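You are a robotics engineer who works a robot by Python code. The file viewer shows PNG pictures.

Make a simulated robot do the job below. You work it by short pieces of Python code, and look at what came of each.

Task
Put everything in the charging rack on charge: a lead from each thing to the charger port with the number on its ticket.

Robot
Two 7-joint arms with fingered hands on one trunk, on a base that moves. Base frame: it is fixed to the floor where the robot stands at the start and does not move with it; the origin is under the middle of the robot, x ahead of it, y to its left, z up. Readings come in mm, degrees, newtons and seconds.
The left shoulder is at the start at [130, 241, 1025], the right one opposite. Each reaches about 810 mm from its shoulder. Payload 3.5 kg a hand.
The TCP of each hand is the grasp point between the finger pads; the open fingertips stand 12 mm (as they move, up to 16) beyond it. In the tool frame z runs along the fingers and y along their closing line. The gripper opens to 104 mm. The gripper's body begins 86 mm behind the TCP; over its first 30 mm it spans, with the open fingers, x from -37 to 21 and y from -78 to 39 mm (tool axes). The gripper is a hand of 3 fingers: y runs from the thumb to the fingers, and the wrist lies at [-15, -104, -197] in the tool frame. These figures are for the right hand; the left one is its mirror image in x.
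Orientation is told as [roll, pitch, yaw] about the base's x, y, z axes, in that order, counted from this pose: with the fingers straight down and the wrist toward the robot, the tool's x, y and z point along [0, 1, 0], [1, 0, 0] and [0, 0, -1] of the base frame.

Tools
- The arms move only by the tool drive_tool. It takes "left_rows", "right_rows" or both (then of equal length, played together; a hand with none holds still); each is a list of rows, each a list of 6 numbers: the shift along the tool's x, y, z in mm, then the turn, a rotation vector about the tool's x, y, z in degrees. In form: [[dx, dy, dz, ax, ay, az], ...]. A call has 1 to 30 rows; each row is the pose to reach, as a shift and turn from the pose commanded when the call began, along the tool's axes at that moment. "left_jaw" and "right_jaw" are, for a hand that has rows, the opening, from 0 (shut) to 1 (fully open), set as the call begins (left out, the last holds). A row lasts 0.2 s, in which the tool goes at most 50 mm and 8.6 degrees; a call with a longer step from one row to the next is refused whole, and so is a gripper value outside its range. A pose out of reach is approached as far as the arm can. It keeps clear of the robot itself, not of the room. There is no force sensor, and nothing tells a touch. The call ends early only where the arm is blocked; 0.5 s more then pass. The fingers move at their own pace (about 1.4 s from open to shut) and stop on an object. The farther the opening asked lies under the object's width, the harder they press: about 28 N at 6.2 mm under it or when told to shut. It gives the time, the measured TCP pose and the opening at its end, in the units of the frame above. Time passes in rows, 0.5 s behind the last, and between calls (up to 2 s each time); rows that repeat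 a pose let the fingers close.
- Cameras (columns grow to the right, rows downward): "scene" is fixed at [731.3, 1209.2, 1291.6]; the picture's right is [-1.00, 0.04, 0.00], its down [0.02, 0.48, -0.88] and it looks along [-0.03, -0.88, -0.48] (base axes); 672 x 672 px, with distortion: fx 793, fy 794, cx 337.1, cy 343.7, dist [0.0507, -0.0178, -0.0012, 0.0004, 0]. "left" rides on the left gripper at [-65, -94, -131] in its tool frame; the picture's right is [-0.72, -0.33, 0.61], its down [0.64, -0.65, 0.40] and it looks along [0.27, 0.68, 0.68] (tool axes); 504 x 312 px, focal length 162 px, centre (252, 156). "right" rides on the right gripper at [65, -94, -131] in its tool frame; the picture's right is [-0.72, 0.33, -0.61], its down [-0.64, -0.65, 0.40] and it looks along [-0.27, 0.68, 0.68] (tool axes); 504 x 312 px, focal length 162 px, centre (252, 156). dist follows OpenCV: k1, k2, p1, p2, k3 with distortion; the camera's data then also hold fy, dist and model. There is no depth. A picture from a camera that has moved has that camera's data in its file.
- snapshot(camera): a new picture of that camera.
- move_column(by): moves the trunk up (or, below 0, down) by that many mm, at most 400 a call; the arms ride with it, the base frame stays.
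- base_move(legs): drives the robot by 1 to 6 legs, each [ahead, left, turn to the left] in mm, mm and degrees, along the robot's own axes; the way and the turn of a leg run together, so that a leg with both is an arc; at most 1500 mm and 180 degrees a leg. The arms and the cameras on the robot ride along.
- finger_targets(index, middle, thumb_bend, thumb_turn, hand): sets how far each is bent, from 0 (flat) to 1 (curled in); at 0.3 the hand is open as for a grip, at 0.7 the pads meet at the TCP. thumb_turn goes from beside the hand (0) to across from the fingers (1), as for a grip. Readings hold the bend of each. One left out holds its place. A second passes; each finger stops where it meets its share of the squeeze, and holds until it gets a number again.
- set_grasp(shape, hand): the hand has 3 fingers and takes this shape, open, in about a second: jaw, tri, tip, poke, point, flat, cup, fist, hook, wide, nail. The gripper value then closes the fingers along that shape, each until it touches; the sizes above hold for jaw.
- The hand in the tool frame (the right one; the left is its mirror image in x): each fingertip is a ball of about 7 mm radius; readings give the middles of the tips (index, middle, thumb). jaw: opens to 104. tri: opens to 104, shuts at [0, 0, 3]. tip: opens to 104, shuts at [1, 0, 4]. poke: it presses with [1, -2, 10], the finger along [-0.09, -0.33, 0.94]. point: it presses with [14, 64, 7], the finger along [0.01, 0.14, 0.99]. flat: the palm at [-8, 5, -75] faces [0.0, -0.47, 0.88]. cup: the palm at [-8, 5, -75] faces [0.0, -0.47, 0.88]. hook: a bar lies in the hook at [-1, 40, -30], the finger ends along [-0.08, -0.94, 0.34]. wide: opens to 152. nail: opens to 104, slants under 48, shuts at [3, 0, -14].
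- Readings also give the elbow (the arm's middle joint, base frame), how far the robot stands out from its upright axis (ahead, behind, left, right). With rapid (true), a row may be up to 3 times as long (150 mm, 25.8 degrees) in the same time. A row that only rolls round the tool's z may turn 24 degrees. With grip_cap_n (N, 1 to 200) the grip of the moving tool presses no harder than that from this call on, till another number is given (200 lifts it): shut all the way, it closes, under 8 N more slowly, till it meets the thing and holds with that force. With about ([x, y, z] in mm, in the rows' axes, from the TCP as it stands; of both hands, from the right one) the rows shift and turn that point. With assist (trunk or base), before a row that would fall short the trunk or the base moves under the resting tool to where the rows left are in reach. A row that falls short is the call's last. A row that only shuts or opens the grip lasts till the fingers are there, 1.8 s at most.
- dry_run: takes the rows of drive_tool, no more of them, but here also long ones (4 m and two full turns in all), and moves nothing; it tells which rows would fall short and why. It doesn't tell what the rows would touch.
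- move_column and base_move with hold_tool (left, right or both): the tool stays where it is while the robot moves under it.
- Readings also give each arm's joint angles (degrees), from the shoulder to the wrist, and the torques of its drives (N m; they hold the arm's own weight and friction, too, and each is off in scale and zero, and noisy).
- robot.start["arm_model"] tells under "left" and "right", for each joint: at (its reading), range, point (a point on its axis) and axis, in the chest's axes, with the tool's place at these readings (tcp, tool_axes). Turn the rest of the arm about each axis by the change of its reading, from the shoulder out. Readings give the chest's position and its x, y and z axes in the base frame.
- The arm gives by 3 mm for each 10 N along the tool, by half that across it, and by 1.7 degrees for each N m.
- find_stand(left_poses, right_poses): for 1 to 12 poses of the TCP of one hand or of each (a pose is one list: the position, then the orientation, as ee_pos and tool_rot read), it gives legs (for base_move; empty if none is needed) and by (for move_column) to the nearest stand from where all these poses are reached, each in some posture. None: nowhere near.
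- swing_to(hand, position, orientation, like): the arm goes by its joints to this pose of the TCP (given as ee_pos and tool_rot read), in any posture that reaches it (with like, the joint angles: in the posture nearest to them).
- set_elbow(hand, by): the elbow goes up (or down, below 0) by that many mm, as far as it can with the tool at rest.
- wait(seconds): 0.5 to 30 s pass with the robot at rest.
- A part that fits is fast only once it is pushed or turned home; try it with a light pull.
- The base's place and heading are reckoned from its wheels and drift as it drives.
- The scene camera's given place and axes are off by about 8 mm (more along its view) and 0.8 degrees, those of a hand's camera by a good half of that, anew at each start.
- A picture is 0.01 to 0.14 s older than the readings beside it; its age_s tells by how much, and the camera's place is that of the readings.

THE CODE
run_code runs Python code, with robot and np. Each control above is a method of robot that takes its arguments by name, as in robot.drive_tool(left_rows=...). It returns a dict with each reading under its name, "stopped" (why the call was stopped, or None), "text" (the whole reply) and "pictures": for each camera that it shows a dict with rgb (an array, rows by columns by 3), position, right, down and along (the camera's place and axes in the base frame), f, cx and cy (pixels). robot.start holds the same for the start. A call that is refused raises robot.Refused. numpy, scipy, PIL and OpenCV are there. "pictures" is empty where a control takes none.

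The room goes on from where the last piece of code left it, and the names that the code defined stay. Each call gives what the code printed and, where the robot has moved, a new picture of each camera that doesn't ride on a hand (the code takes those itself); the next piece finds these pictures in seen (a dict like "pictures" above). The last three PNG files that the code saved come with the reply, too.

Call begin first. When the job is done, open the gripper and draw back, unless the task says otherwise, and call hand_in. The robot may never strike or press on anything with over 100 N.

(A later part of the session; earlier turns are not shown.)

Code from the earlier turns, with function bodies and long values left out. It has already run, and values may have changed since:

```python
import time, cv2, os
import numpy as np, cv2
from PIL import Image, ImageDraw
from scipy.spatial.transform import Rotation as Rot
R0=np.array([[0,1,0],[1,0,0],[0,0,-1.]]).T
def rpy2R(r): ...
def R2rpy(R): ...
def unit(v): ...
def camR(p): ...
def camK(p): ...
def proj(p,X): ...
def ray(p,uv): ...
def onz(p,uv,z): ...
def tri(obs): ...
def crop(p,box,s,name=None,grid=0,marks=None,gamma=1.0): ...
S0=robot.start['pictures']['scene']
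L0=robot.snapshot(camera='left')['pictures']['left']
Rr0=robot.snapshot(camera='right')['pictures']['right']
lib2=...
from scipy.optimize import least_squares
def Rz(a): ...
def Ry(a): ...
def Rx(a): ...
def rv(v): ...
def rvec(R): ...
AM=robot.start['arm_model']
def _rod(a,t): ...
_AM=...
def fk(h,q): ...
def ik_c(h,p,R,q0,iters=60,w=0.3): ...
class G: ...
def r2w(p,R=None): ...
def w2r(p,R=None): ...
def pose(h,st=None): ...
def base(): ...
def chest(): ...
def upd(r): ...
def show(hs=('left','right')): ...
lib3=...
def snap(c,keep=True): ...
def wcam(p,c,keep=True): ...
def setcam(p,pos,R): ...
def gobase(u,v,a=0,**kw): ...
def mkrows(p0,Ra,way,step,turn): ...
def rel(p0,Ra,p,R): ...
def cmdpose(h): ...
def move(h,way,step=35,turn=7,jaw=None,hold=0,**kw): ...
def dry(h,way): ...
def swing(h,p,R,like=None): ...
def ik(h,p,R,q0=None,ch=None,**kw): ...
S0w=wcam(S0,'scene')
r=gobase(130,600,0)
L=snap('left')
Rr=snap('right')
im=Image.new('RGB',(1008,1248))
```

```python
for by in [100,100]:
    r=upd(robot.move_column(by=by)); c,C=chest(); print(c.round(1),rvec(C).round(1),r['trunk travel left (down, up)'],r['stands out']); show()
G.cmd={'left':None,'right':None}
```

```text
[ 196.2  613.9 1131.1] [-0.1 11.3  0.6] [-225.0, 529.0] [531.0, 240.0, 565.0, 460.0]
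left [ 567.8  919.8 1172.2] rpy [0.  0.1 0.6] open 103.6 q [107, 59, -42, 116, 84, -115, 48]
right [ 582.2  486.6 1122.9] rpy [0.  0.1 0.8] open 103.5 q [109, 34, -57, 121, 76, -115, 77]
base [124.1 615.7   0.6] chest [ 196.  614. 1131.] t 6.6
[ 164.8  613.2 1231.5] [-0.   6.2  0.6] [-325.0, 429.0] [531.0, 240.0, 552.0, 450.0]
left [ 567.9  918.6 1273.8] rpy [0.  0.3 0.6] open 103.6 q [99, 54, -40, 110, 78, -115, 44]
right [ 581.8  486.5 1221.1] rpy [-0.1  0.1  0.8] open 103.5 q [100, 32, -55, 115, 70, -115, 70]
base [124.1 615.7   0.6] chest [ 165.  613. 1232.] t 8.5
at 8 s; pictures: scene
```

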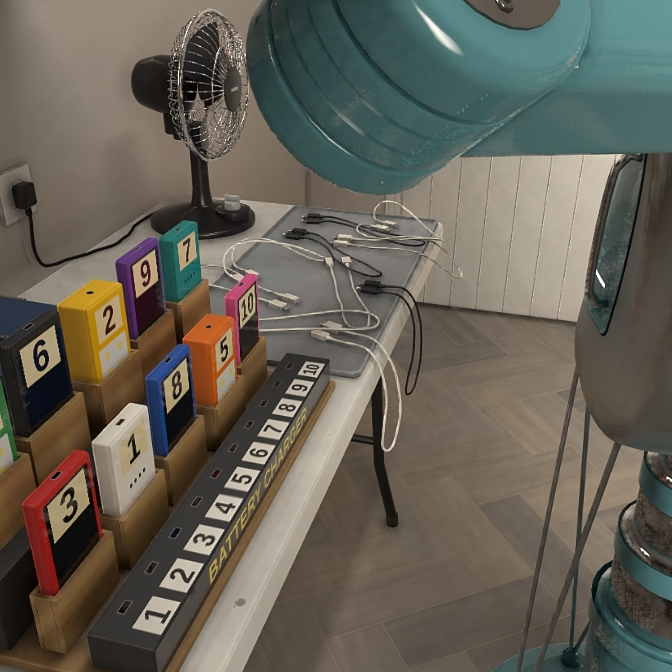

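```python
lib4=r'''
def Rh(h,tilt,yaw=0,roll=0):
    t=np.radians(tilt); y=np.array([0,-1. if h=='right' else 1.,0]); z=np.array([np.sin(t),0,-np.cos(t)])
    return Rz(yaw)@np.array([np.cross(y,z),y,z]).T@Rz(roll)
def sheet(ims,name,cols=2):
    w=max(i.width for i in ims); hh=max(i.height for i in ims); rows=(len(ims)+cols-1)//cols
    o=Image.new('RGB',(w*cols,hh*rows))
    for k,i in enumerate(ims): o.paste(i,((k%cols)*w,(k//cols)*hh))
    o.save(name)
def full(p,s=1,**kw): return crop(p,(0,0,p['rgb'].shape[1],p['rgb'].shape[0]),s,**kw)
'''
open('lib4.py','w').write(lib4); exec(lib4)
print(rvec(Rh('right',0,0,90).T@R0), rvec(Rh('left',0,0,-90).T@R0))
poses=[((600,600,1080),Rh('right',10,0,80)),((620,700,1070),Rh('right',10,10,45)),((620,700,1060),Rh('right',30,10,0)),((600,620,1040),Rh('right',45,20,0)),
 ((540,720,960),Rh('right',45,10,0)),((540,620,900),Rh('right',45,15,30)),((540,640,900),Rh('right',60,25,-20)),((560,560,950),Rh('right',20,30,60)),((660,620,1090),Rh('right',20,30,30))]
q=None
for p,R in poses:
    q,e,m,pts=ik('right',p,R,q); print(q.round(0),round(e,1),round(m),pts[3].round(0))
print(dry('right',poses))
```

```text
[  -0.   -0. -180.] [  0.   0. 180.]
[ 128.  -19. -147.   50.  164.  -98.  172.] 130.6 0 [ 437.  487. 1357.]
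[ 105.  -23. -105.   10.  100. -115.  167.] 133.0 0 [ 451.  519. 1262.]
[  13.  -23.  -33.    2.  159. -115. -172.] 562.7 0 [241. 506. 963.]
[ 122.  -10. -122.  110.   70.  -93. -155.] 0.0 13 [ 456.  452. 1345.]
[  92.  -23. -115.   80.   60. -115. -154.] 57.0 0 [ 451.  518. 1196.]
[  94.  -10. -120.  101.   66.  -97. -125.] 0.0 13 [ 478.  453. 1205.]
[  86.  -21. -143.  103.   30. -115. -147.] 12.5 0 [ 454.  498. 1157.]
[ 101.    8. -108.   95.   94.  -94. -151.] 0.0 21 [ 489.  359. 1248.]
[ 115.   -6. -105.   70.   91. -103. -172.] 76.6 0 [ 470.  433. 1320.]
right hand would fall short: row 1, 2, 3, 4, 5, 6, 7, 8, 9 (row 1: joint 3, 7 at its end (1 is at the shoulder); short by 43.0 mm and 40.0 degrees; another posture of the arm reaches the last pose; with assist the robot looks for a place from which the rows are in reach)
at 8 s; pictures: scene
```

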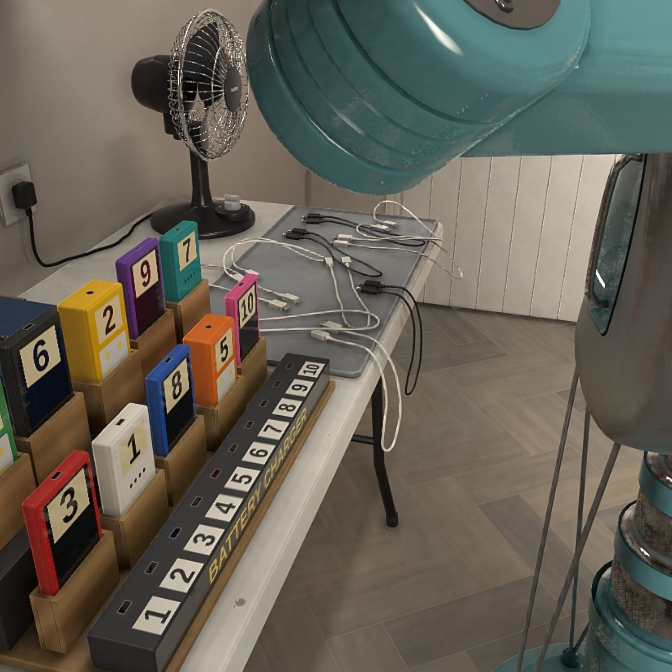

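```python
def RR(r,p,y): return rpy2R([r,p,y])
posesR=[((600,600,1080),RR(0,0,10)),((620,700,1070),RR(0,-15,30)),((620,720,1060),RR(20,-20,0)),((600,640,1040),RR(10,-30,-30)),
 ((540,700,960),RR(20,-35,-20)),((540,640,900),RR(0,-20,10)),((550,660,890),RR(-15,-10,45)),((560,560,950),RR(0,10,20)),((680,600,1090),RR(-20,0,60)),((680,560,1100),RR(15,10,-20))]
q=None
for p,R in posesR:
    q,e,m,pts=ik('right',p,R,q); print(q.round(0),round(e,1),round(m),pts[3].round(0),pts[5].round(0))
print(dry('right',posesR))
```

```text
[108.  22. -94. 112.  64. -81.  84.] 0.0 32 [ 472.  289. 1288.] [ 500.  567. 1277.]
[ 93.  14. -85. 107.  40. -73.  70.] 0.0 37 [ 487.  332. 1212.] [ 496.  611. 1234.]
[ 79.   8. -81. 109.  17. -88.  97.] 0.0 27 [ 478.  364. 1144.] [ 460.  638. 1194.]
[ 107.   -8. -113.  105.   47. -113.  143.] 0.0 2 [ 478.  446. 1273.] [ 414.  691. 1154.]
[ 14.  -9. -66. 107. -64. -82.  74.] 0.0 14 [238. 448. 940.] [ 335.  688. 1048.]
[ 15.   4. -55. 119. -30. -79.  43.] 0.0 25 [250. 378. 933.] [ 380.  596. 1050.]
[ 36.  12. -64. 114.   1. -78.  24.] 0.0 30 [347. 336. 975.] [ 428.  589. 1063.]
[ 81.  31. -87. 117.  52. -81.  68.] 0.0 27 [ 454.  246. 1160.] [ 501.  522. 1162.]
[ 95.  23. -79.  96.  64. -68.  10.] 0.0 46 [ 476.  282. 1230.] [ 582.  536. 1281.]
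[106.  26. -89.  94.  71. -82.  97.] 0.0 33 [ 469.  272. 1277.] [ 591.  522. 1302.]
right hand would fall short: row 5, 6, 7 (row 5: the arm would meet the robot's body; short by 8.0 mm and 1.0 degrees; another posture of the arm reaches the last pose; with assist the robot looks for a place from which the rows are in reach)
at 8 s; pictures: scene
```

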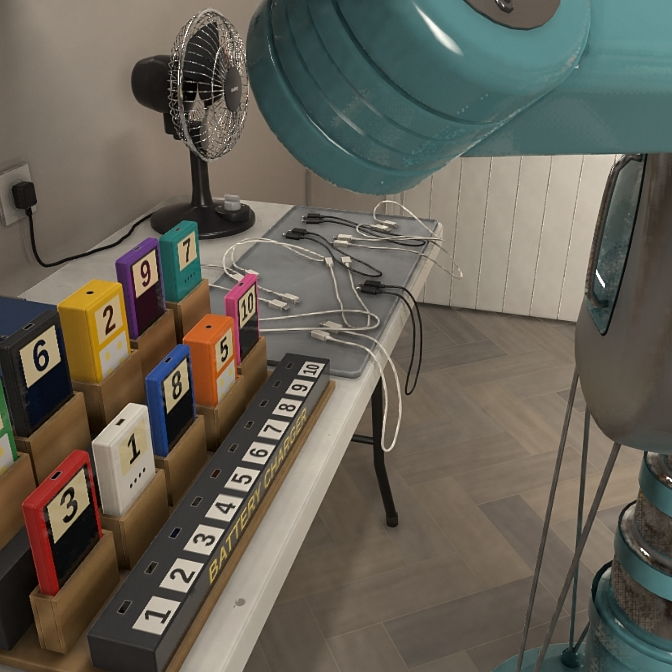

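```python
lib5=r'''
BOX={'table':((518,-145,700),(1125,1060,744)),'charger':((555,540,740),(628,1012,793)),'front':((635,535,740),(695,1015,928)),'back':((705,535,740),(790,1015,1000)),
 'cash':((790,500,740),(1050,900,850)),'fan':((860,-190,740),(1130,200,1230))}
def handsph(h,op=104):
    o=op/2+7
    s=[((0,o,3),9),((0,-o,3),9),((-11,o,3),9),((0,o/2+33,-25),16),((-12,o/2+30,-25),16),((0,-o/2-25,-35),15),((0,45,-60),24),((0,-42,-75),22),((-5,10,-95),33),((-10,-25,-120),38),((-15,-71,-153),48),((-15,-104,-197),55),((65,-94,-131),22)]
    P=np.array([a for a,b in s],float); r=np.array([b for a,b in s],float)
    if h=='left': P[:,0]*=-1
    return P,r
def boxdist(P,lo,hi):
    d=np.maximum(np.array(lo)-P,P-np.array(hi)); return np.linalg.norm(np.maximum(d,0),axis=1)+np.minimum(d.max(1),0)
def clear(h,p,R,op=104,skip=0):
    P,r=handsph(h,op); P=P@R.T+p; best=(1e9,None,None)
    for n,(lo,hi) in BOX.items():
        d=(boxdist(P,lo,hi)-r)[skip:]; i=d.argmin()
        if d[i]<best[0]: best=(round(float(d[i])),n,int(i)+skip)
    return best
def pathclear(h,way,op=104,skip=0):
    if isinstance(way,tuple): way=[way]
    p0,Ra=cmdpose(h); return min(clear(h,p,R,op,skip) for p,R in mkrows(p0,Ra,way,15,5))
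def smove(h,way,margin=15,op=None,skip=0,**kw):
    c=pathclear(h,way,G.st[h+'_opening'] if op is None else op,skip)
    if c[0]<margin: print('NOT CLEAR',c); return False
    return move(h,way,**kw)
'''
open('lib5.py','w').write(lib5); exec(lib5)
posesR=[((600,600,1080),RR(0,0,10)),((620,700,1070),RR(0,-15,30)),((620,720,1060),RR(20,-20,0)),((620,640,1050),RR(10,-25,-25)),
 ((550,640,980),RR(0,-15,0)),((540,640,910),RR(0,-10,15)),((550,660,900),RR(-15,-10,45)),((560,560,960),RR(0,10,20)),((560,560,1060),RR(0,10,20)),((680,600,1090),RR(-20,0,60)),((680,560,1100),RR(15,10,-20))]
print(pathclear('right',posesR), dry('right',posesR))
calR=[]
for w in posesR:
    if not smove('right',w,hold=2): break
    p=snap('right'); calR.append(p); print((pose('right')[0]-w[0]).round(1),rvec(w[1].T@pose('right')[1]).round(1))
sheet([full(p,0.9) for p in calR],'a.png',3); show()
```

```text
(13, 'front', 2) every row is in reach
[1.8 0.6 2.5] [-0.   0.2  0.4]
[0.7 1.  3.6] [ 0.  -0.2  0.1]
[-1.1 -0.5  3.4] [0.1 0.2 0.2]
[ 0.6 -1.3  2.9] [-0.3  0.1 -0.1]
[-0.1  1.8  2.8] [ 0.1  0.  -0.1]
[-0.2  0.   2.5] [-0.3 -0.1 -0.3]
[2.  0.3 2.6] [-0.2 -0.2  0.1]
NOT CLEAR (13, 'front', 2)
left [ 566.4  918.5 1272.7] rpy [-0.   0.2  0.5] open 103.6 q [99, 54, -40, 110, 78, -116, 44]
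right [552.  660.3 902.6] rpy [-15.2 -10.2  45. ] open 104.0 q [91, 12, -116, 116, 19, -69, 81]
base [124.  615.7   0.6] chest [ 165.  612. 1230.] t 18.6
at 19 s; pictures: scene, a.png
```

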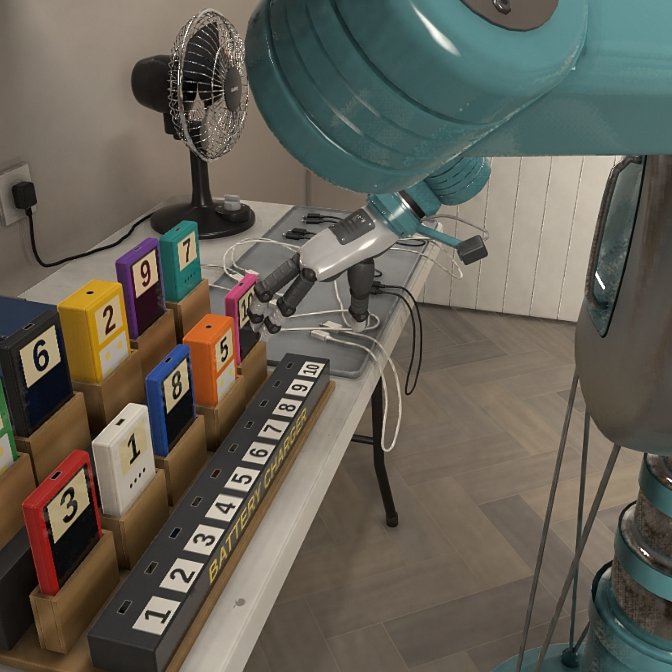

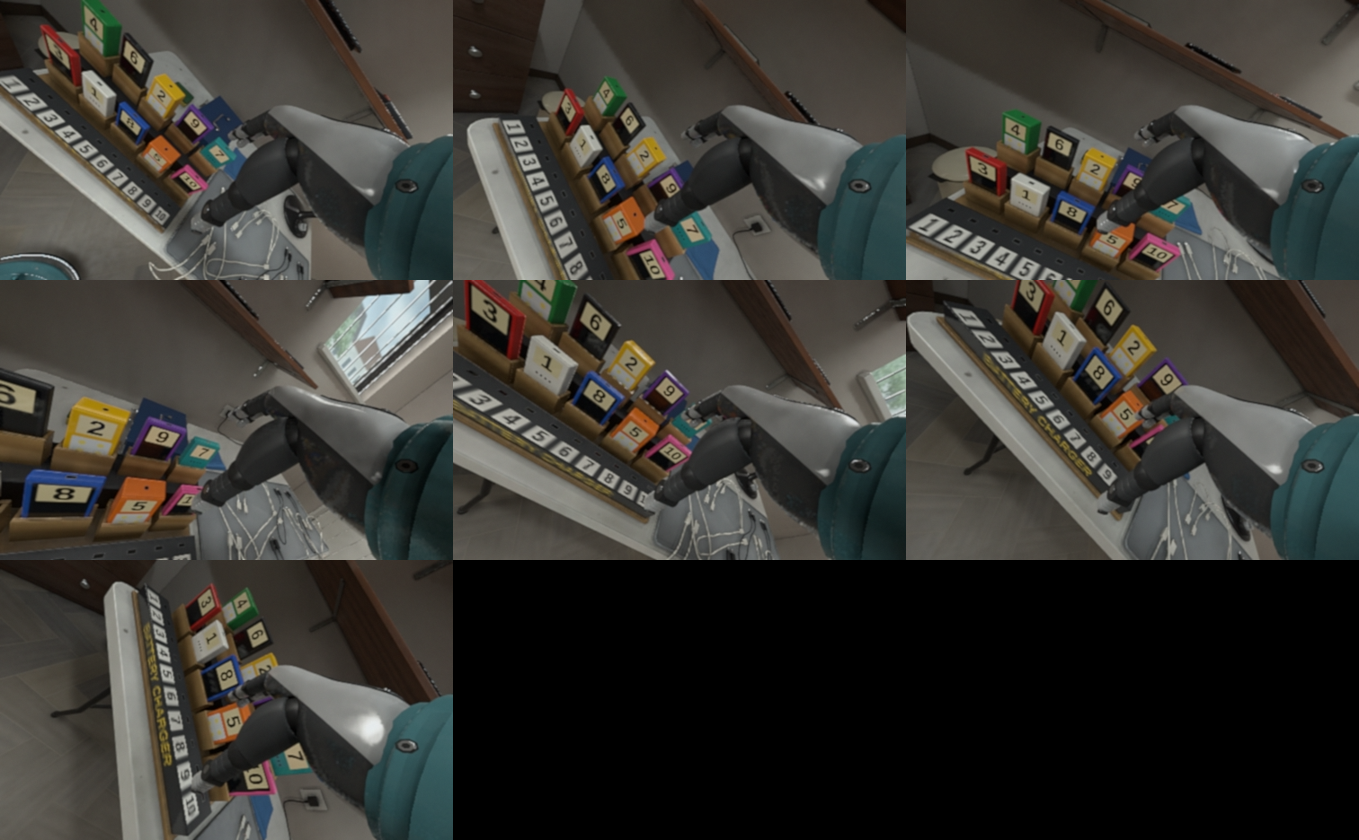

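```python
for w in [[((520,620,960),RR(-5,0,35)),((540,560,980),RR(0,10,20))],((560,560,1080),RR(0,10,20)),((680,600,1090),RR(-20,0,60)),((690,560,1100),RR(15,10,-20)),((720,620,1090),RR(5,15,10))]:
    if not smove('right',w,hold=2): break
    calR.append(snap('right'))
smove('right',((540,330,1120),RR(0,0,0)))
posesL=[((600,900,1100),RR(0,0,-10)),((620,850,1070),RR(0,-15,-30)),((620,850,1060),RR(-20,-20,0)),((620,940,1050),RR(-10,-25,25)),
 ((550,940,980),RR(0,-15,0)),((540,900,910),RR(0,-10,-15)),((530,880,900),RR(15,-10,-45)),((520,940,980),RR(0,10,-20)),((560,960,1080),RR(0,10,-20)),((680,950,1090),RR(20,0,-60)),((720,980,1090),RR(-15,10,20)),((720,860,1080),RR(-5,15,-10)),((680,700,1080),RR(-5,10,-20))]
print(pathclear('left',posesL), dry('left',posesL))
calL=[]
for w in posesL:
    if not smove('left',w,hold=2): break
    p=snap('left'); calL.append(p); print((pose('left')[0]-w[0]).round(1),rvec(w[1].T@pose('left')[1]).round(1))
sheet([full(p,0.7) for p in calR[7:]+calL],'a.png',4); show()
```

```text
(25, 'front', 2) every row is in reach
[2.  2.9 2.4] [-0.4  0.3 -0.2]
[1.2 1.  1.7] [-0.   0.3  0.1]
[2.9 0.9 2.9] [-0.2  0.  -0.2]
[0.6 0.7 2.2] [-0.3 -0.1  0.2]
[1.4 0.9 0.7] [-0.5  0.1 -0.2]
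[ 1.  -1.4  1.3] [-0.1  0.2 -0.1]
[1.2 0.2 2.3] [-0.1  0.2 -0. ]
[2.3 0.3 3.4] [-0.   0.2  0.1]
[1.6 1.  1.1] [-0.1  0.1  0.2]
[2.4 1.6 2.1] [-0.4  0.1  0.1]
[2.  1.3 2.1] [-0.2 -0.1 -0. ]
[ 2.1 -0.   0.9] [0.1 0.2 0.2]
[0.3 0.8 2.2] [-0.2  0.3  0. ]
left [ 680.3  700.8 1082.2] rpy [ -4.7   9.8 -20. ] open 103.6 q [87, 24, -62, 87, 66, -89, 37]
right [ 538.7  332.3 1123.1] rpy [-0.  -0.2 -0.2] open 104.0 q [116, 76, -88, 137, 76, -84, 62]
base [124.  615.8   0.6] chest [ 167.  613. 1223.] t 52.1
at 52 s; pictures: scene, a.png
```

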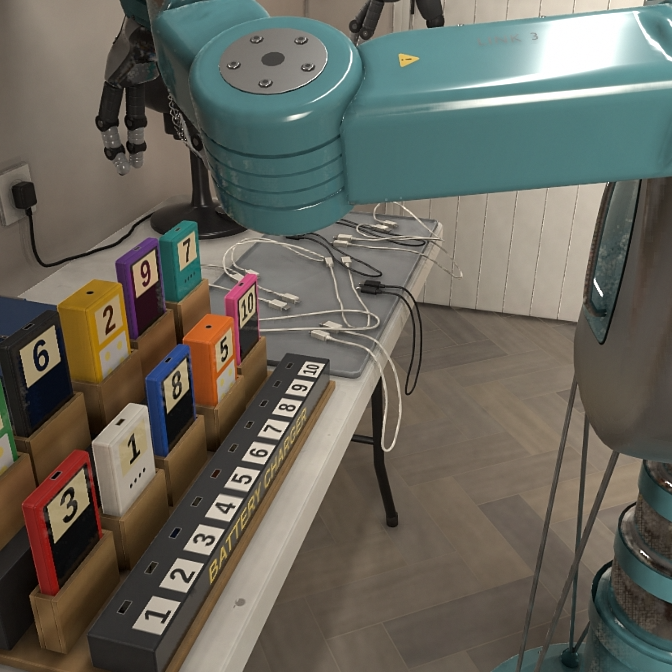

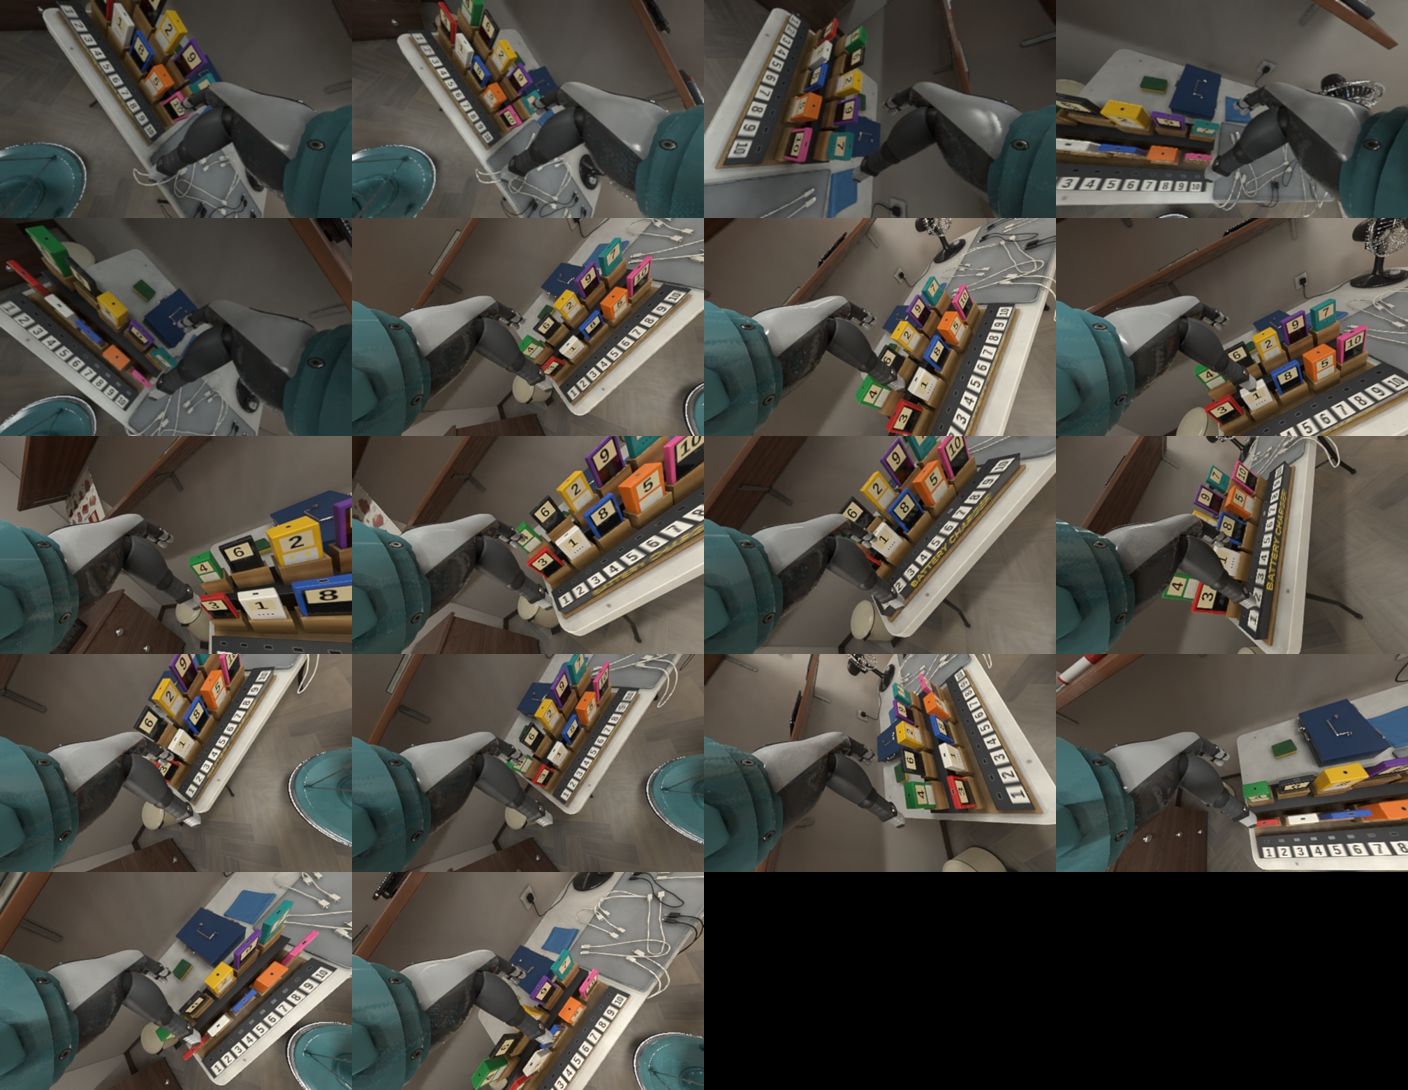

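```python
lib6=r'''
EX,EY,EZ=np.eye(3)
def rect(p,X,e1,e2,w,h,res=0.5,img=None,interp=cv2.INTER_CUBIC):
    nx,ny=int(round(w/res))|1,int(round(h/res))|1
    a,b=np.meshgrid((np.arange(nx)-nx//2)*res,(np.arange(ny)-ny//2)*res)
    P=np.array(X,float)+a[...,None]*np.array(e1)+b[...,None]*np.array(e2)
    uv=proj(p,P.reshape(-1,3)).reshape(ny,nx,2).astype(np.float32)
    z=((P-p['position'])@p['along']); uv[z<5]=-100
    src=p['rgb'] if img is None else img
    o=cv2.remap(src,uv[...,0],uv[...,1],interp,borderMode=cv2.BORDER_CONSTANT)
    H,Wd=src.shape[:2]
    return o,(uv[...,0]>0)&(uv[...,0]<Wd-1)&(uv[...,1]>0)&(uv[...,1]<H-1)
def top(p,u,v,z,w,h,res=0.5,grid=20,marks=None,gamma=1.0):
    o,m=rect(p,(u,v,z),-EY,-EX,w,h,res)
    if gamma!=1.0: o=(255*(o/255.)**gamma).astype(np.uint8)
    im=Image.fromarray(o); d=ImageDraw.Draw(im); ny,nx=m.shape
    if grid:
        for vv in range(int(np.ceil((v-w/2)/grid))*grid,int(v+w/2),grid):
            X=nx//2+(v-vv)/res; d.line([X,0,X,6],fill=(255,255,0)); d.text((X+2,5),str(vv),fill=(255,255,0))
        for uu in range(int(np.ceil((u-h/2)/grid))*grid,int(u+h/2),grid):
            Y=ny//2+(u-uu)/res; d.line([0,Y,6,Y],fill=(255,255,0)); d.text((8,Y-5),str(uu),fill=(255,255,0))
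    if marks is not None:
        for P in marks:
            X=nx//2+(v-P[1])/res;Y=ny//2+(u-P[0])/res; d.ellipse([X-1.5,Y-1.5,X+1.5,Y+1.5],outline=(255,0,0))
    return im
def front(p,u,v,z,w,h,res=0.5,grid=20,marks=None):
    o,m=rect(p,(u,v,z),-EY,-EZ,w,h,res); im=Image.fromarray(o); d=ImageDraw.Draw(im); ny,nx=m.shape
    if grid:
        for vv in range(int(np.ceil((v-w/2)/grid))*grid,int(v+w/2),grid):
            X=nx//2+(v-vv)/res; d.line([X,0,X,6],fill=(255,255,0)); d.text((X+2,5),str(vv),fill=(255,255,0))
        for zz in range(int(np.ceil((z-h/2)/grid))*grid,int(z+h/2),grid):
            Y=ny//2+(z-zz)/res; d.line([0,Y,6,Y],fill=(255,255,0)); d.text((8,Y-5),str(zz),fill=(255,255,0))
    return im
'''
open('lib6.py','w').write(lib6); exec(lib6)
sheet([top(p,595,780,788,520,90,0.4) for p in [S0w,calR[0],calR[11],calL[0],calL[9],calL[11]]],'a.png',1)
sheet([front(p,650,780,900,520,120,0.4) for p in [calR[4],calL[4]]]+[front(p,735,780,950,520,120,0.4) for p in [calR[2],calL[0]]],'b.png',1)
```

```text
at 52 s; pictures: a.png, b.png
```

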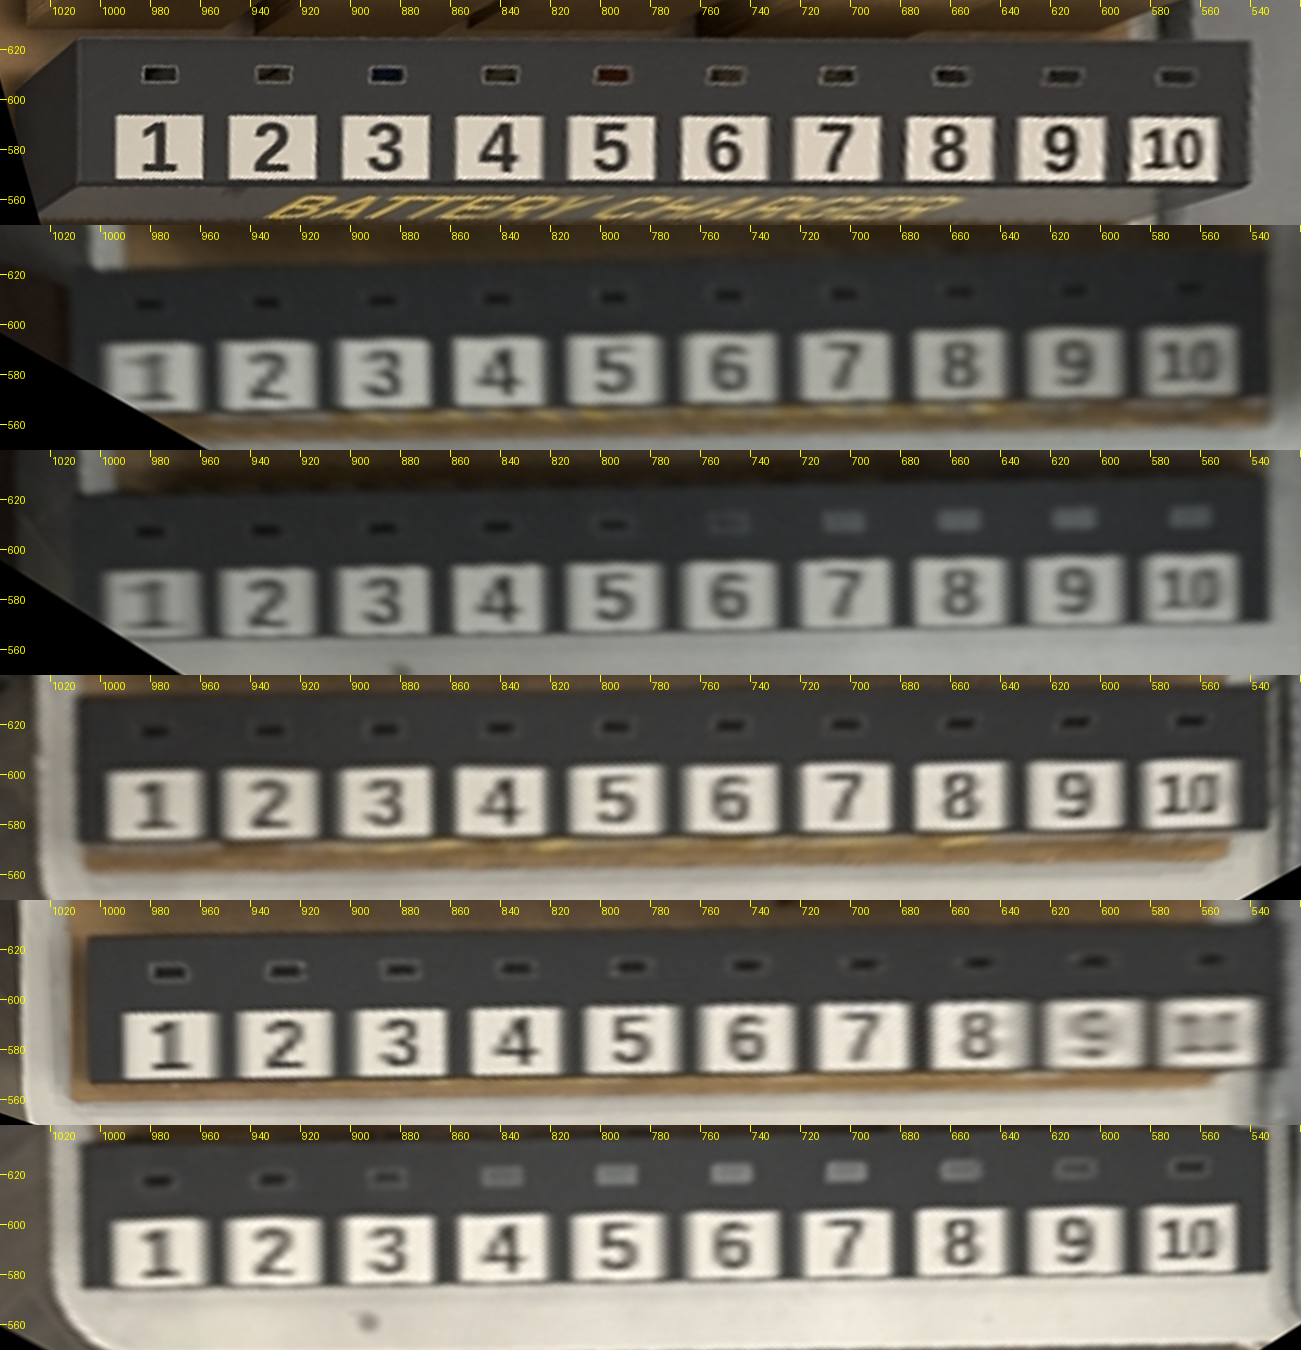

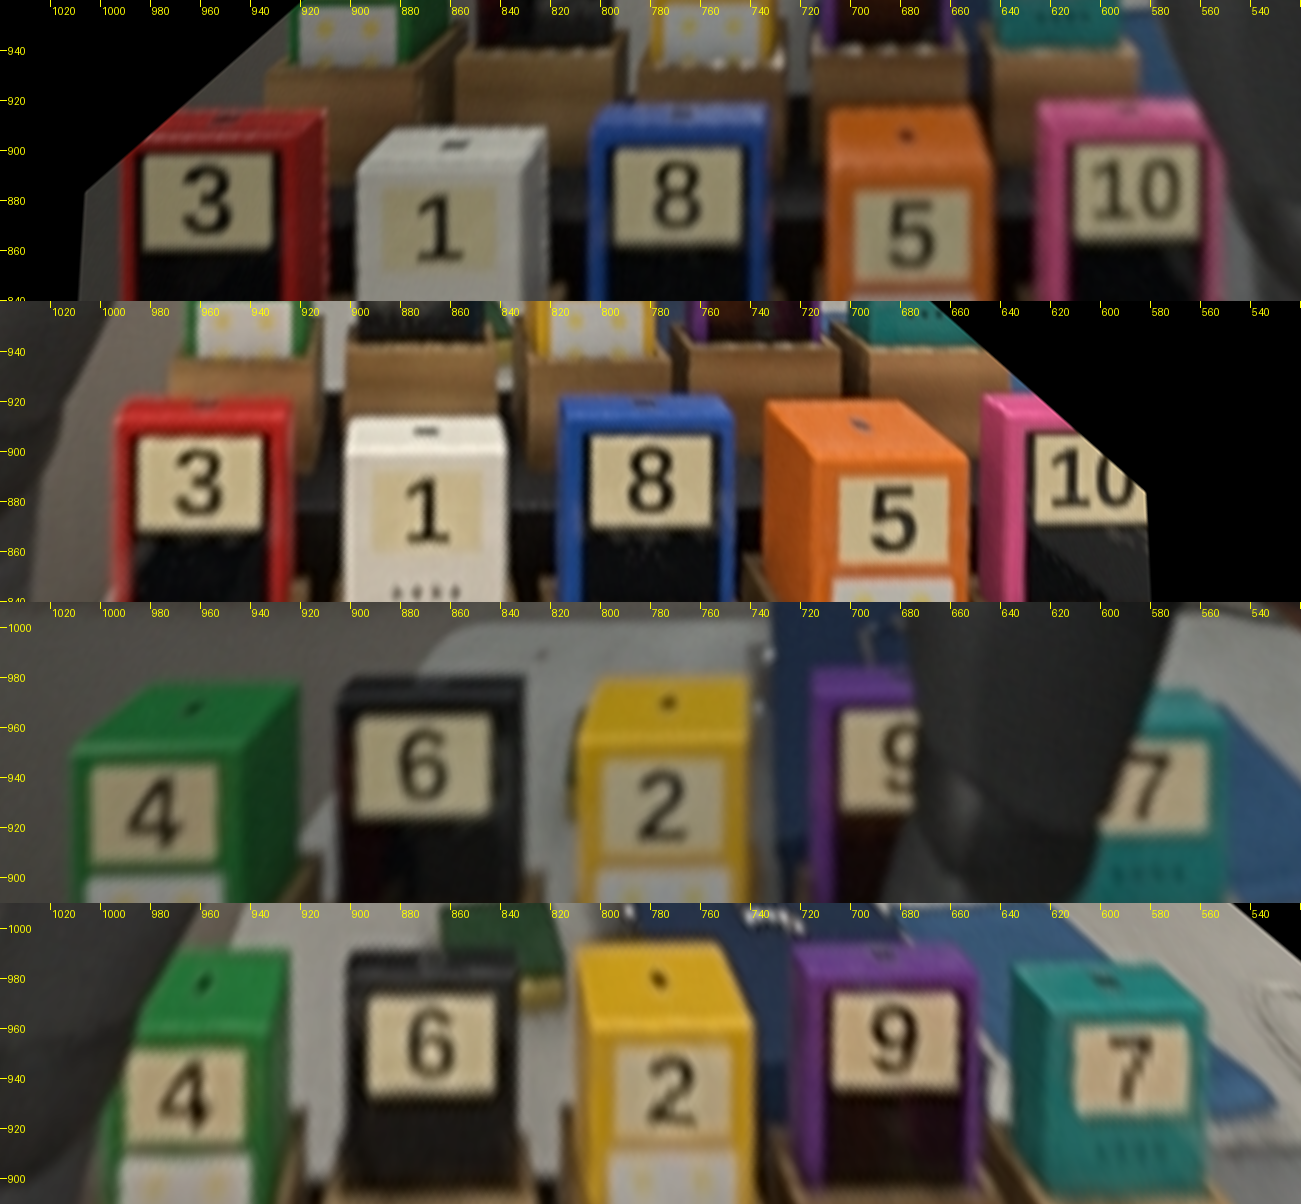

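```python
lib7=r'''
def gray(p):
    if 'g' not in p: p['g']=(((p['rgb'].astype(np.float32)/255)**2.2).mean(2)).astype(np.float32)
    return p['g']
def mkpatch(p,X,e1,e2,w,h,res=0.5):
    o,m=rect(p,X,e1,e2,w,h,res,gray(p)); return dict(X=np.array(X,float),e1=np.array(e1),e2=np.array(e2),w=w,h=h,res=res,tex=o)
def ppx(p,L):
    X=L['X']; a=proj(p,[X,X+L['e1'],X+L['e2']]); return np.linalg.svd(np.array([a[1]-a[0],a[2]-a[0]]))[1]
def match(p,L,srch=10,minres=0.22):
    X=L['X']; res=L['res']
    if (X-p['position'])@p['along']<30: return None
    if np.cross(L['e2'],L['e1'])@unit(p['position']-X)<0.2: return None
    sv=ppx(p,L)
    if sv[1]<minres: return None
    o,m=rect(p,X,L['e1'],L['e2'],L['w']+2*srch,L['h']+2*srch,res,gray(p))
    s=0.6/res/max(sv[1],0.3)
    T=cv2.GaussianBlur(L['tex'],(0,0),s)
    o=cv2.GaussianBlur(o,(0,0),1.0)
    c=cv2.matchTemplate(o,T,cv2.TM_CCOEFF_NORMED); j,i=np.unravel_index(c.argmax(),c.shape)
    if min(i,j)==0 or i==c.shape[1]-1 or j==c.shape[0]-1: return None
    if not m[j:j+T.shape[0],i:i+T.shape[1]].all(): return None
    di=0.5*(c[j,i-1]-c[j,i+1])/(c[j,i-1]-2*c[j,i]+c[j,i+1]); dj=0.5*(c[j-1,i]-c[j+1,i])/(c[j-1,i]-2*c[j,i]+c[j+1,i])
    a=(i+di-(c.shape[1]-1)/2)*res; b=(j+dj-(c.shape[0]-1)/2)*res
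    return proj(p,X+a*L['e1']+b*L['e2'])[0],float(c[j,i]),(a,b)
'''
open('lib7.py','w').write(lib7); exec(lib7)
LM={}
for i in range(10):
    LM['L%d'%(i+1)]=mkpatch(S0w,(581-0.12*i,976.3-45.05*i,788),-EY,-EX,42,30)
for n,p,X in [(3,calL[4],(650,960,887)),(1,calL[4],(650,869,876)),(8,calL[4],(650,780,888)),(5,calL[4],(650,683,872)),(10,calR[4],(650,586,883)),
   (4,calR[2],(735,979,925)),(6,calL[0],(735,867,954)),(2,calL[0],(735,772,935)),(9,calL[0],(735,682,955)),(7,calL[0],(735,588,943))]:
    LM['T%d'%n]=mkpatch(p,X,-EY,-EZ,52,42); LM['T%d'%n]['src']=p
views=calR+calL+[S0w]
def observe(views,srch,thr):
    obs=[]
    for k,p in enumerate(views):
        for n,L in LM.items():
            m=match(p,L,srch)
            if m and m[1]>thr: obs.append((k,n,m[0],m[1]))
    return obs
def BA(views,obs,sp=0.8,sr=0.15):
    names=list(LM); nl=len(names); nv=len(views); ix={n:i for i,n in enumerate(names)}
    X0=np.array([LM[n]['X'] for n in names])
    K=np.array([o[0] for o in obs]); N=np.array([ix[o[1]] for o in obs]); UV=np.array([o[2] for o in obs])
    base_=[(r2w(*p['raw']) if p['cam']!='scene' else (p['position'].copy(),camR(p))) for p in views]
    def cams(x):
        out=[]
        for k,p in enumerate(views):
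            pos,R=base_[k]; d=x[12+6*k:18+6*k]
            if p['cam']!='scene':
                he=x[:6] if p['cam']=='left' else x[6:12]
                pos=pos+R@he[:3]; R=R@rv(he[3:])
            out.append((pos+d[:3],rv(d[3:])@R))
        return out
    def f(x):
        X=X0+x[12+6*nv:].reshape(-1,3); r=np.zeros((len(obs),2))
        for k,(pos,R) in enumerate(cams(x)):
            s=K==k
            if s.any(): r[s]=proj(setcam(dict(views[k]),pos,R),X[N[s]])-UV[s]
        pr=[x[12+6*k:18+6*k]/(np.array([sp]*3+[sr]*3) if p['cam']!='scene' else np.array([30]*3+[3]*3)) for k,p in enumerate(views)]
        rr=r/0.2; nr=np.linalg.norm(rr,axis=1,keepdims=True); rr=rr*np.sqrt(2*np.log1p(nr**2/2))/np.maximum(nr,1e-9)
        f.r=r
        return np.r_[rr.ravel(),np.concatenate(pr),x[:12]/np.array([6,6,6,.6,.6,.6]*2),x[12+6*nv:]/30]
    s=least_squares(f,np.zeros(12+6*nv+3*nl),max_nfev=40); x=s.x; f(x)
    for p,c in zip(views,cams(x)): setcam(p,*c)
    for i,n in enumerate(names): LM[n]['X']=X0[i]+x[12+6*nv:].reshape(-1,3)[i]
    G.he={'left':(x[:3],rv(x[3:6])),'right':(x[6:9],rv(x[9:12]))}
    print('n',len(obs),'med err',np.median(np.linalg.norm(f.r,axis=1)).round(3),'he',x[:12].round(2),'pose sd',x[12:12+6*(nv-1)].reshape(-1,6).std(0).round(2))
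    return x
t=time.time()
for srch,thr in [(14,0.8),(8,0.85),(4,0.85)]:
    obs=observe(views,srch,thr); x=BA(views,obs)
    print(time.time()-t)
for n,L in LM.items(): print(n,L['X'],sum(o[1]==n for o in obs))
```

```text
n 309 med err 0.044 he [ 0.88  5.41 -5.5  -0.2   0.26 -0.16  0.47 -1.06 -0.31 -0.1  -0.12 -0.03] pose sd [0.45 0.29 0.44 0.04 0.06 0.04]
12.17301058769226
n 310 med err 0.044 he [ 0.96  5.49 -5.48 -0.18  0.25 -0.16  0.36 -1.16 -0.27 -0.12 -0.09 -0.03] pose sd [0.46 0.29 0.41 0.04 0.06 0.04]
22.988812685012817
n 309 med err 0.044 he [ 0.97  5.48 -5.47 -0.18  0.25 -0.16  0.32 -1.2  -0.28 -0.12 -0.08 -0.03] pose sd [0.45 0.3  0.4  0.04 0.06 0.04]
34.91962027549744
L1 [577.98 979.04 789.12] 15
L2 [578.63 933.1  789.03] 17
L3 [579.28 887.11 788.91] 20
L4 [579.94 841.39 788.9 ] 23
L5 [580.56 795.59 788.9 ] 22
L6 [581.25 749.15 788.73] 23
L7 [581.9  703.09 788.66] 23
L8 [582.53 657.14 788.62] 20
L9 [583.18 610.85 788.55] 20
L10 [583.9  564.33 788.39] 13
T3 [654.52 964.54 872.93] 10
T1 [652.89 868.52 863.41] 12
T8 [657.31 773.23 872.9 ] 6
T5 [648.72 676.81 864.46] 12
T10 [660.23 580.71 871.36] 6
T4 [721.4  966.55 938.1 ] 9
T6 [733.09 869.22 946.72] 14
T2 [724.36 774.75 938.51] 19
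T9 [735.91 677.41 945.76] 16
T7 [734.26 581.86 935.93] 9
at 52 s; pictures: none, as the robot has not moved
```

```python
a=-0.818; A=Rz(a)
G.W[0]+=a
for p in views: setcam(p,A@p['position'],A@camR(p))
for n,L in LM.items(): L['X']=A@L['X']
for n,L in list(LM.items()):
    if n[0]=='L':
        LM[n]=mkpatch(S0w,L['X'],-EY,-EX,43,30)
    else:
        best=max((p for p in views if match(p,L,4) and match(p,L,4)[1]>0.85),key=lambda p:ppx(p,L)[1]*(0.75 if p['cam']=='right' else 1))
        LM[n]=mkpatch(best,L['X'],-EY,-EZ,52,42)
for srch,thr in [(5,0.88)]:
    obs=observe(views,srch,thr); x=BA(views,obs)
G.scene=(S0w['position'].copy(),camR(S0w))
for n,L in LM.items(): print(n,L['X'],sum(o[1]==n for o in obs))
print(G.scene)
sheet([top(p,668,765,905,520,70,0.4) for p in [S0w,calL[9],calL[10],calL[11]]]+[top(p,750,765,972,520,70,0.4) for p in [S0w,calL[9],calL[10],calL[11]]],'a.png',1)
```

```text
n 318 med err 0.041 he [ 1.04  5.49 -5.52 -0.18  0.23 -0.16  0.35 -1.18 -0.25 -0.12 -0.09 -0.03] pose sd [0.46 0.29 0.41 0.04 0.06 0.04]
L1 [591.93 970.74 789.14] 15
L2 [591.89 924.68 789.05] 17
L3 [591.86 878.63 788.93] 20
L4 [591.91 833.02 788.93] 23
L5 [591.87 787.32 788.92] 22
L6 [591.88 740.61 788.76] 23
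L7 [591.85 694.63 788.69] 23
L8 [591.85 648.81 788.65] 20
L9 [591.83 602.49 788.57] 19
L10 [591.89 555.92 788.42] 13
T3 [668.1  954.97 872.76] 10
T1 [665.2  859.07 863.55] 12
T8 [668.27 763.75 872.92] 14
T5 [658.32 667.49 864.59] 12
T10 [668.49 571.32 871.02] 8
T4 [735.13 956.3  938.16] 9
T6 [745.35 858.62 946.78] 14
T2 [735.33 764.3  938.63] 19
T9 [745.46 666.71 945.84] 16
T7 [742.5  571.3  935.96] 9
(array([ 324.35, 1379.96, 1296.68]), array([[-0.96, -0.14,  0.24],
       [-0.28,  0.46, -0.84],
       [ 0.01, -0.88, -0.48]]))
at 52 s; pictures: a.png
```

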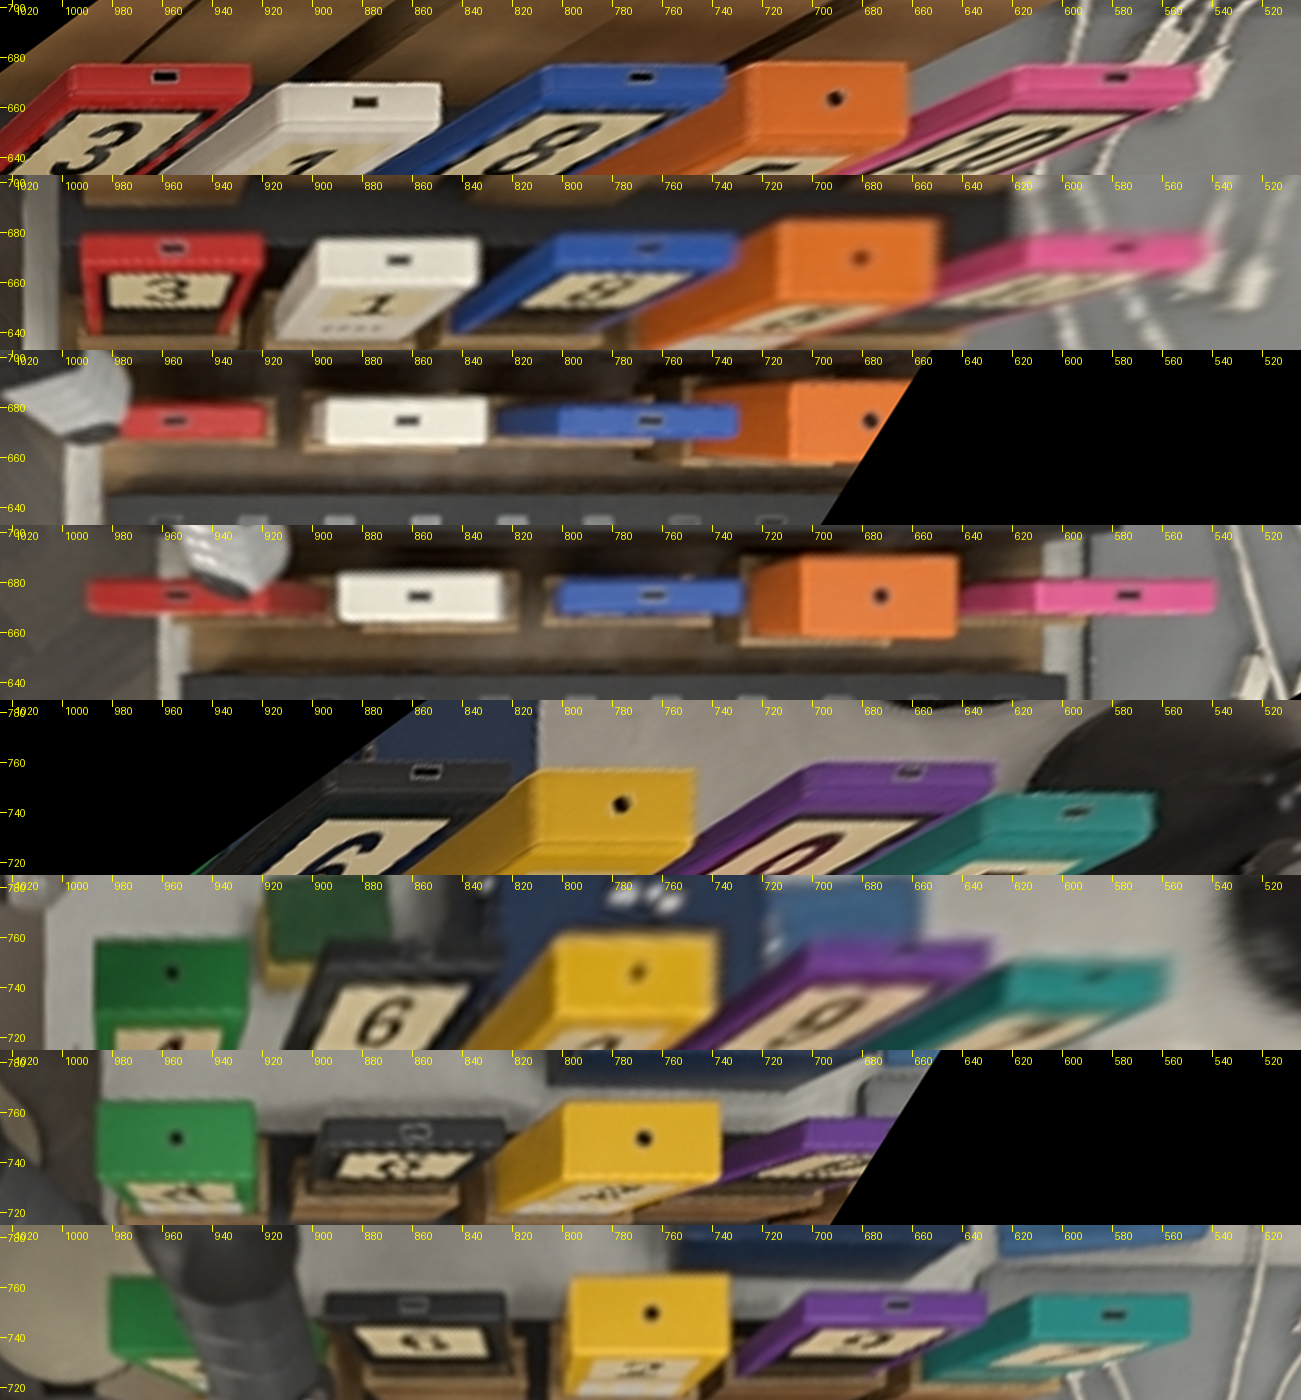

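```python
def symcentre(p,X,w=20,h=11,srch=3,e1=-EY,e2=-EX):
    # centre of a point-symmetric mark near X on the plane through X
    res=0.2
    o,m=rect(p,X,e1,e2,w+2*srch,h+2*srch,res,gray(p)**(1/2.2))
    if not m.all(): return None
    k=int(srch/res); T=np.ascontiguousarray(o[k:-k,k:-k][::-1,::-1])
    c=cv2.matchTemplate(o,T,cv2.TM_CCOEFF_NORMED); j,i=np.unravel_index(c.argmax(),c.shape)
    if min(i,j)==0 or i==c.shape[1]-1 or j==c.shape[0]-1: return None
    return np.array(X)+0.5*res*((i-k)*e1+(j-k)*e2),c.max()
init={3:(675,955,899),1:(675,859,892),8:(675,763.5,899),5:(675,667.5,893),10:(675,571.3,899),4:(752,955.5,966),6:(752,859,973),2:(752,763.5,966),9:(752,667,973),7:(752,571.3,964)}
SOCK={}
for n,X in init.items():
    X=np.array(X,float); rnd=n in(5,2,4)
    # z sweep
    vs=[p for p in views if unit(p['position']-X)[2]>0.4 and ppx(p,dict(X=X,e1=EX,e2=EY))[1]>0.35]
    for it in range(3):
        ob=[]
        for p in vs:
            Y=X; r=None
            for k in range(2):
                r=symcentre(p,Y,12 if rnd else 15,12 if rnd else 8,4 if it==0 and k==0 else 2)
                if r is None: break
                Y=r[0]
            if r is not None and r[1]>0.85: ob.append((p,proj(p,Y)[0]))
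        while True:
            X2,e=tri(ob); e=np.linalg.norm(e,axis=1)
            if e.max()<0.45 or len(ob)<=3: break
            ob.pop(e.argmax())
        X=X2
    SOCK[n]=X; print(n,X,len(ob),e.max().round(2))
PORT={}
for n in range(1,11):
    Y=LM['L%d'%n]['X']+[28.6,0,0]
    for k in range(3): Y=symcentre(S0w,Y,20,11,2)[0]
    PORT[n]=Y; print(n,Y,Y-LM['L%d'%n]['X'])
ims=[]
for n in [3,1,8,5,10,6,2,9,7]: ims.append(top(S0w,*SOCK[n],24,14,0.08,0))
for n in [1,2,3]: ims.append(top(S0w,*PORT[n],24,14,0.08,0))
sheet(ims,'a.png',4)
```

```text
3 [675.03 955.61 901.85] 10 0.3
1 [675.01 859.44 889.75] 15 0.2
8 [675.05 763.26 901.74] 11 0.41
5 [675.27 666.98 891.31] 14 0.22
10 [675.28 570.57 901.09] 8 0.32
4 [751.94 955.57 965.03] 4 0.22
Traceback (most recent call last):
  File "code15", line 27, in <module>
    X2,e=tri(ob); e=np.linalg.norm(e,axis=1)
         ~~~^^^^
numpy.linalg.LinAlgError: Singular matrix
at 52 s; pictures: none, as the robot has not moved
```

```python
init={4:(752,955.5,965),6:(752,859.3,976),2:(752,763.3,965),9:(752,667,975.5),7:(752,570.7,963)}
for n,X in init.items():
    X=np.array(X,float); rnd=n in(5,2,4)
    vs=[p for p in views if unit(p['position']-X)[2]>0.33 and ppx(p,dict(X=X,e1=EX,e2=EY))[1]>0.3]
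    for it in range(3):
        ob=[]
        for p in vs:
            Y=X; r=None
            for k in range(2):
                r=symcentre(p,Y,12 if rnd else 15,12 if rnd else 8,3)
                if r is None: break
                Y=r[0]
            if r is not None and r[1]>(0.6 if n==6 else 0.8): ob.append((p,proj(p,Y)[0]))
        if len(ob)<2: e=np.array([9.]); break
        while True:
            X2,e=tri(ob); e=np.linalg.norm(e,axis=1)
            if e.max()<0.45 or len(ob)<=3: break
            ob.pop(e.argmax())
        X=X2
    SOCK[n]=X; print(n,X,len(ob),e.max().round(2))
PORT={}
for n in range(1,11):
    Y=LM['L%d'%n]['X']+[28.6,0,0]
    for k in range(3): Y=symcentre(S0w,Y,20,11,2)[0]
    PORT[n]=Y; print(n,Y,Y-LM['L%d'%n]['X'])
ims=[]
for n in [3,1,8,5,10,6,2,9,7]: ims.append(top(S0w,*SOCK[n],24,14,0.08,0))
for n in [1,2,3]: ims.append(top(S0w,*PORT[n],24,14,0.08,0))
sheet(ims,'a.png',4)
```

```text
4 [751.91 955.44 965.15] 6 0.22
6 [751.68 859.54 973.79] 4 0.41
2 [752.26 763.2  964.78] 9 0.14
9 [752.16 667.12 974.55] 4 0.4
7 [752.43 570.74 962.36] 8 0.4
1 [621.23 970.54 789.14] [29.3 -0.2  0. ]
2 [621.39 924.38 789.05] [29.5 -0.3  0. ]
3 [621.36 878.03 788.93] [29.5 -0.6  0. ]
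Traceback (most recent call last):
  File "code16", line 25, in <module>
    for k in range(3): Y=symcentre(S0w,Y,20,11,2)[0]
                         ~~~~~~~~~~~~~~~~~~~~~~~~^^^
TypeError: 'NoneType' object is not subscriptable
at 52 s; pictures: none, as the robot has not moved
```

```python
PORT={}
for n in range(1,11):
    X=np.array([621.3,970.5-46.06*(n-1),LM['L%d'%n]['X'][2]]); ob=[]
    for p in views:
        if unit(p['position']-X)[2]>0.38 and ppx(p,dict(X=X,e1=EX,e2=EY))[1]>0.3:
            r=symcentre(p,X,20,10,2)
            if r is not None and r[1]>0.85: ob.append(r[0])
    ob=np.array(ob); PORT[n]=np.median(ob,0); print(n,PORT[n],len(ob),ob.std(0),PORT[n]-X)
ims=[]
for n in [3,1,8,5,10,6,2,9,7]: ims.append(top(S0w,*SOCK[n],24,14,0.08,0))
for n in [1,2,3]: ims.append(top(S0w,*PORT[n],24,14,0.08,0))
sheet(ims,'a.png',4)
```

```text
1 [621.3  970.8  789.14] 13 [0.16 0.24 0.  ] [0.  0.3 0. ]
2 [621.3  924.69 789.05] 18 [0.26 0.25 0.  ] [0.   0.25 0.  ]
3 [621.3  878.58 788.93] 19 [0.18 0.23 0.  ] [0.  0.2 0. ]
4 [621.3  832.47 788.93] 22 [0.24 0.29 0.  ] [0.   0.15 0.  ]
5 [621.3  786.36 788.92] 21 [0.21 0.21 0.  ] [0.  0.1 0. ]
6 [621.4  740.2  788.76] 20 [0.27 0.2  0.  ] [0.1 0.  0. ]
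7 [621.4  694.14 788.69] 17 [0.28 0.24 0.  ] [0.1 0.  0. ]
8 [621.4  647.98 788.65] 19 [0.28 0.31 0.  ] [ 0.1 -0.1  0. ]
9 [621.45 601.82 788.57] 16 [0.28 0.24 0.  ] [ 0.15 -0.2   0.  ]
10 [621.5  555.56 788.42] 11 [0.33 0.32 0.  ] [ 0.2 -0.4  0. ]
at 52 s; pictures: a.png
```

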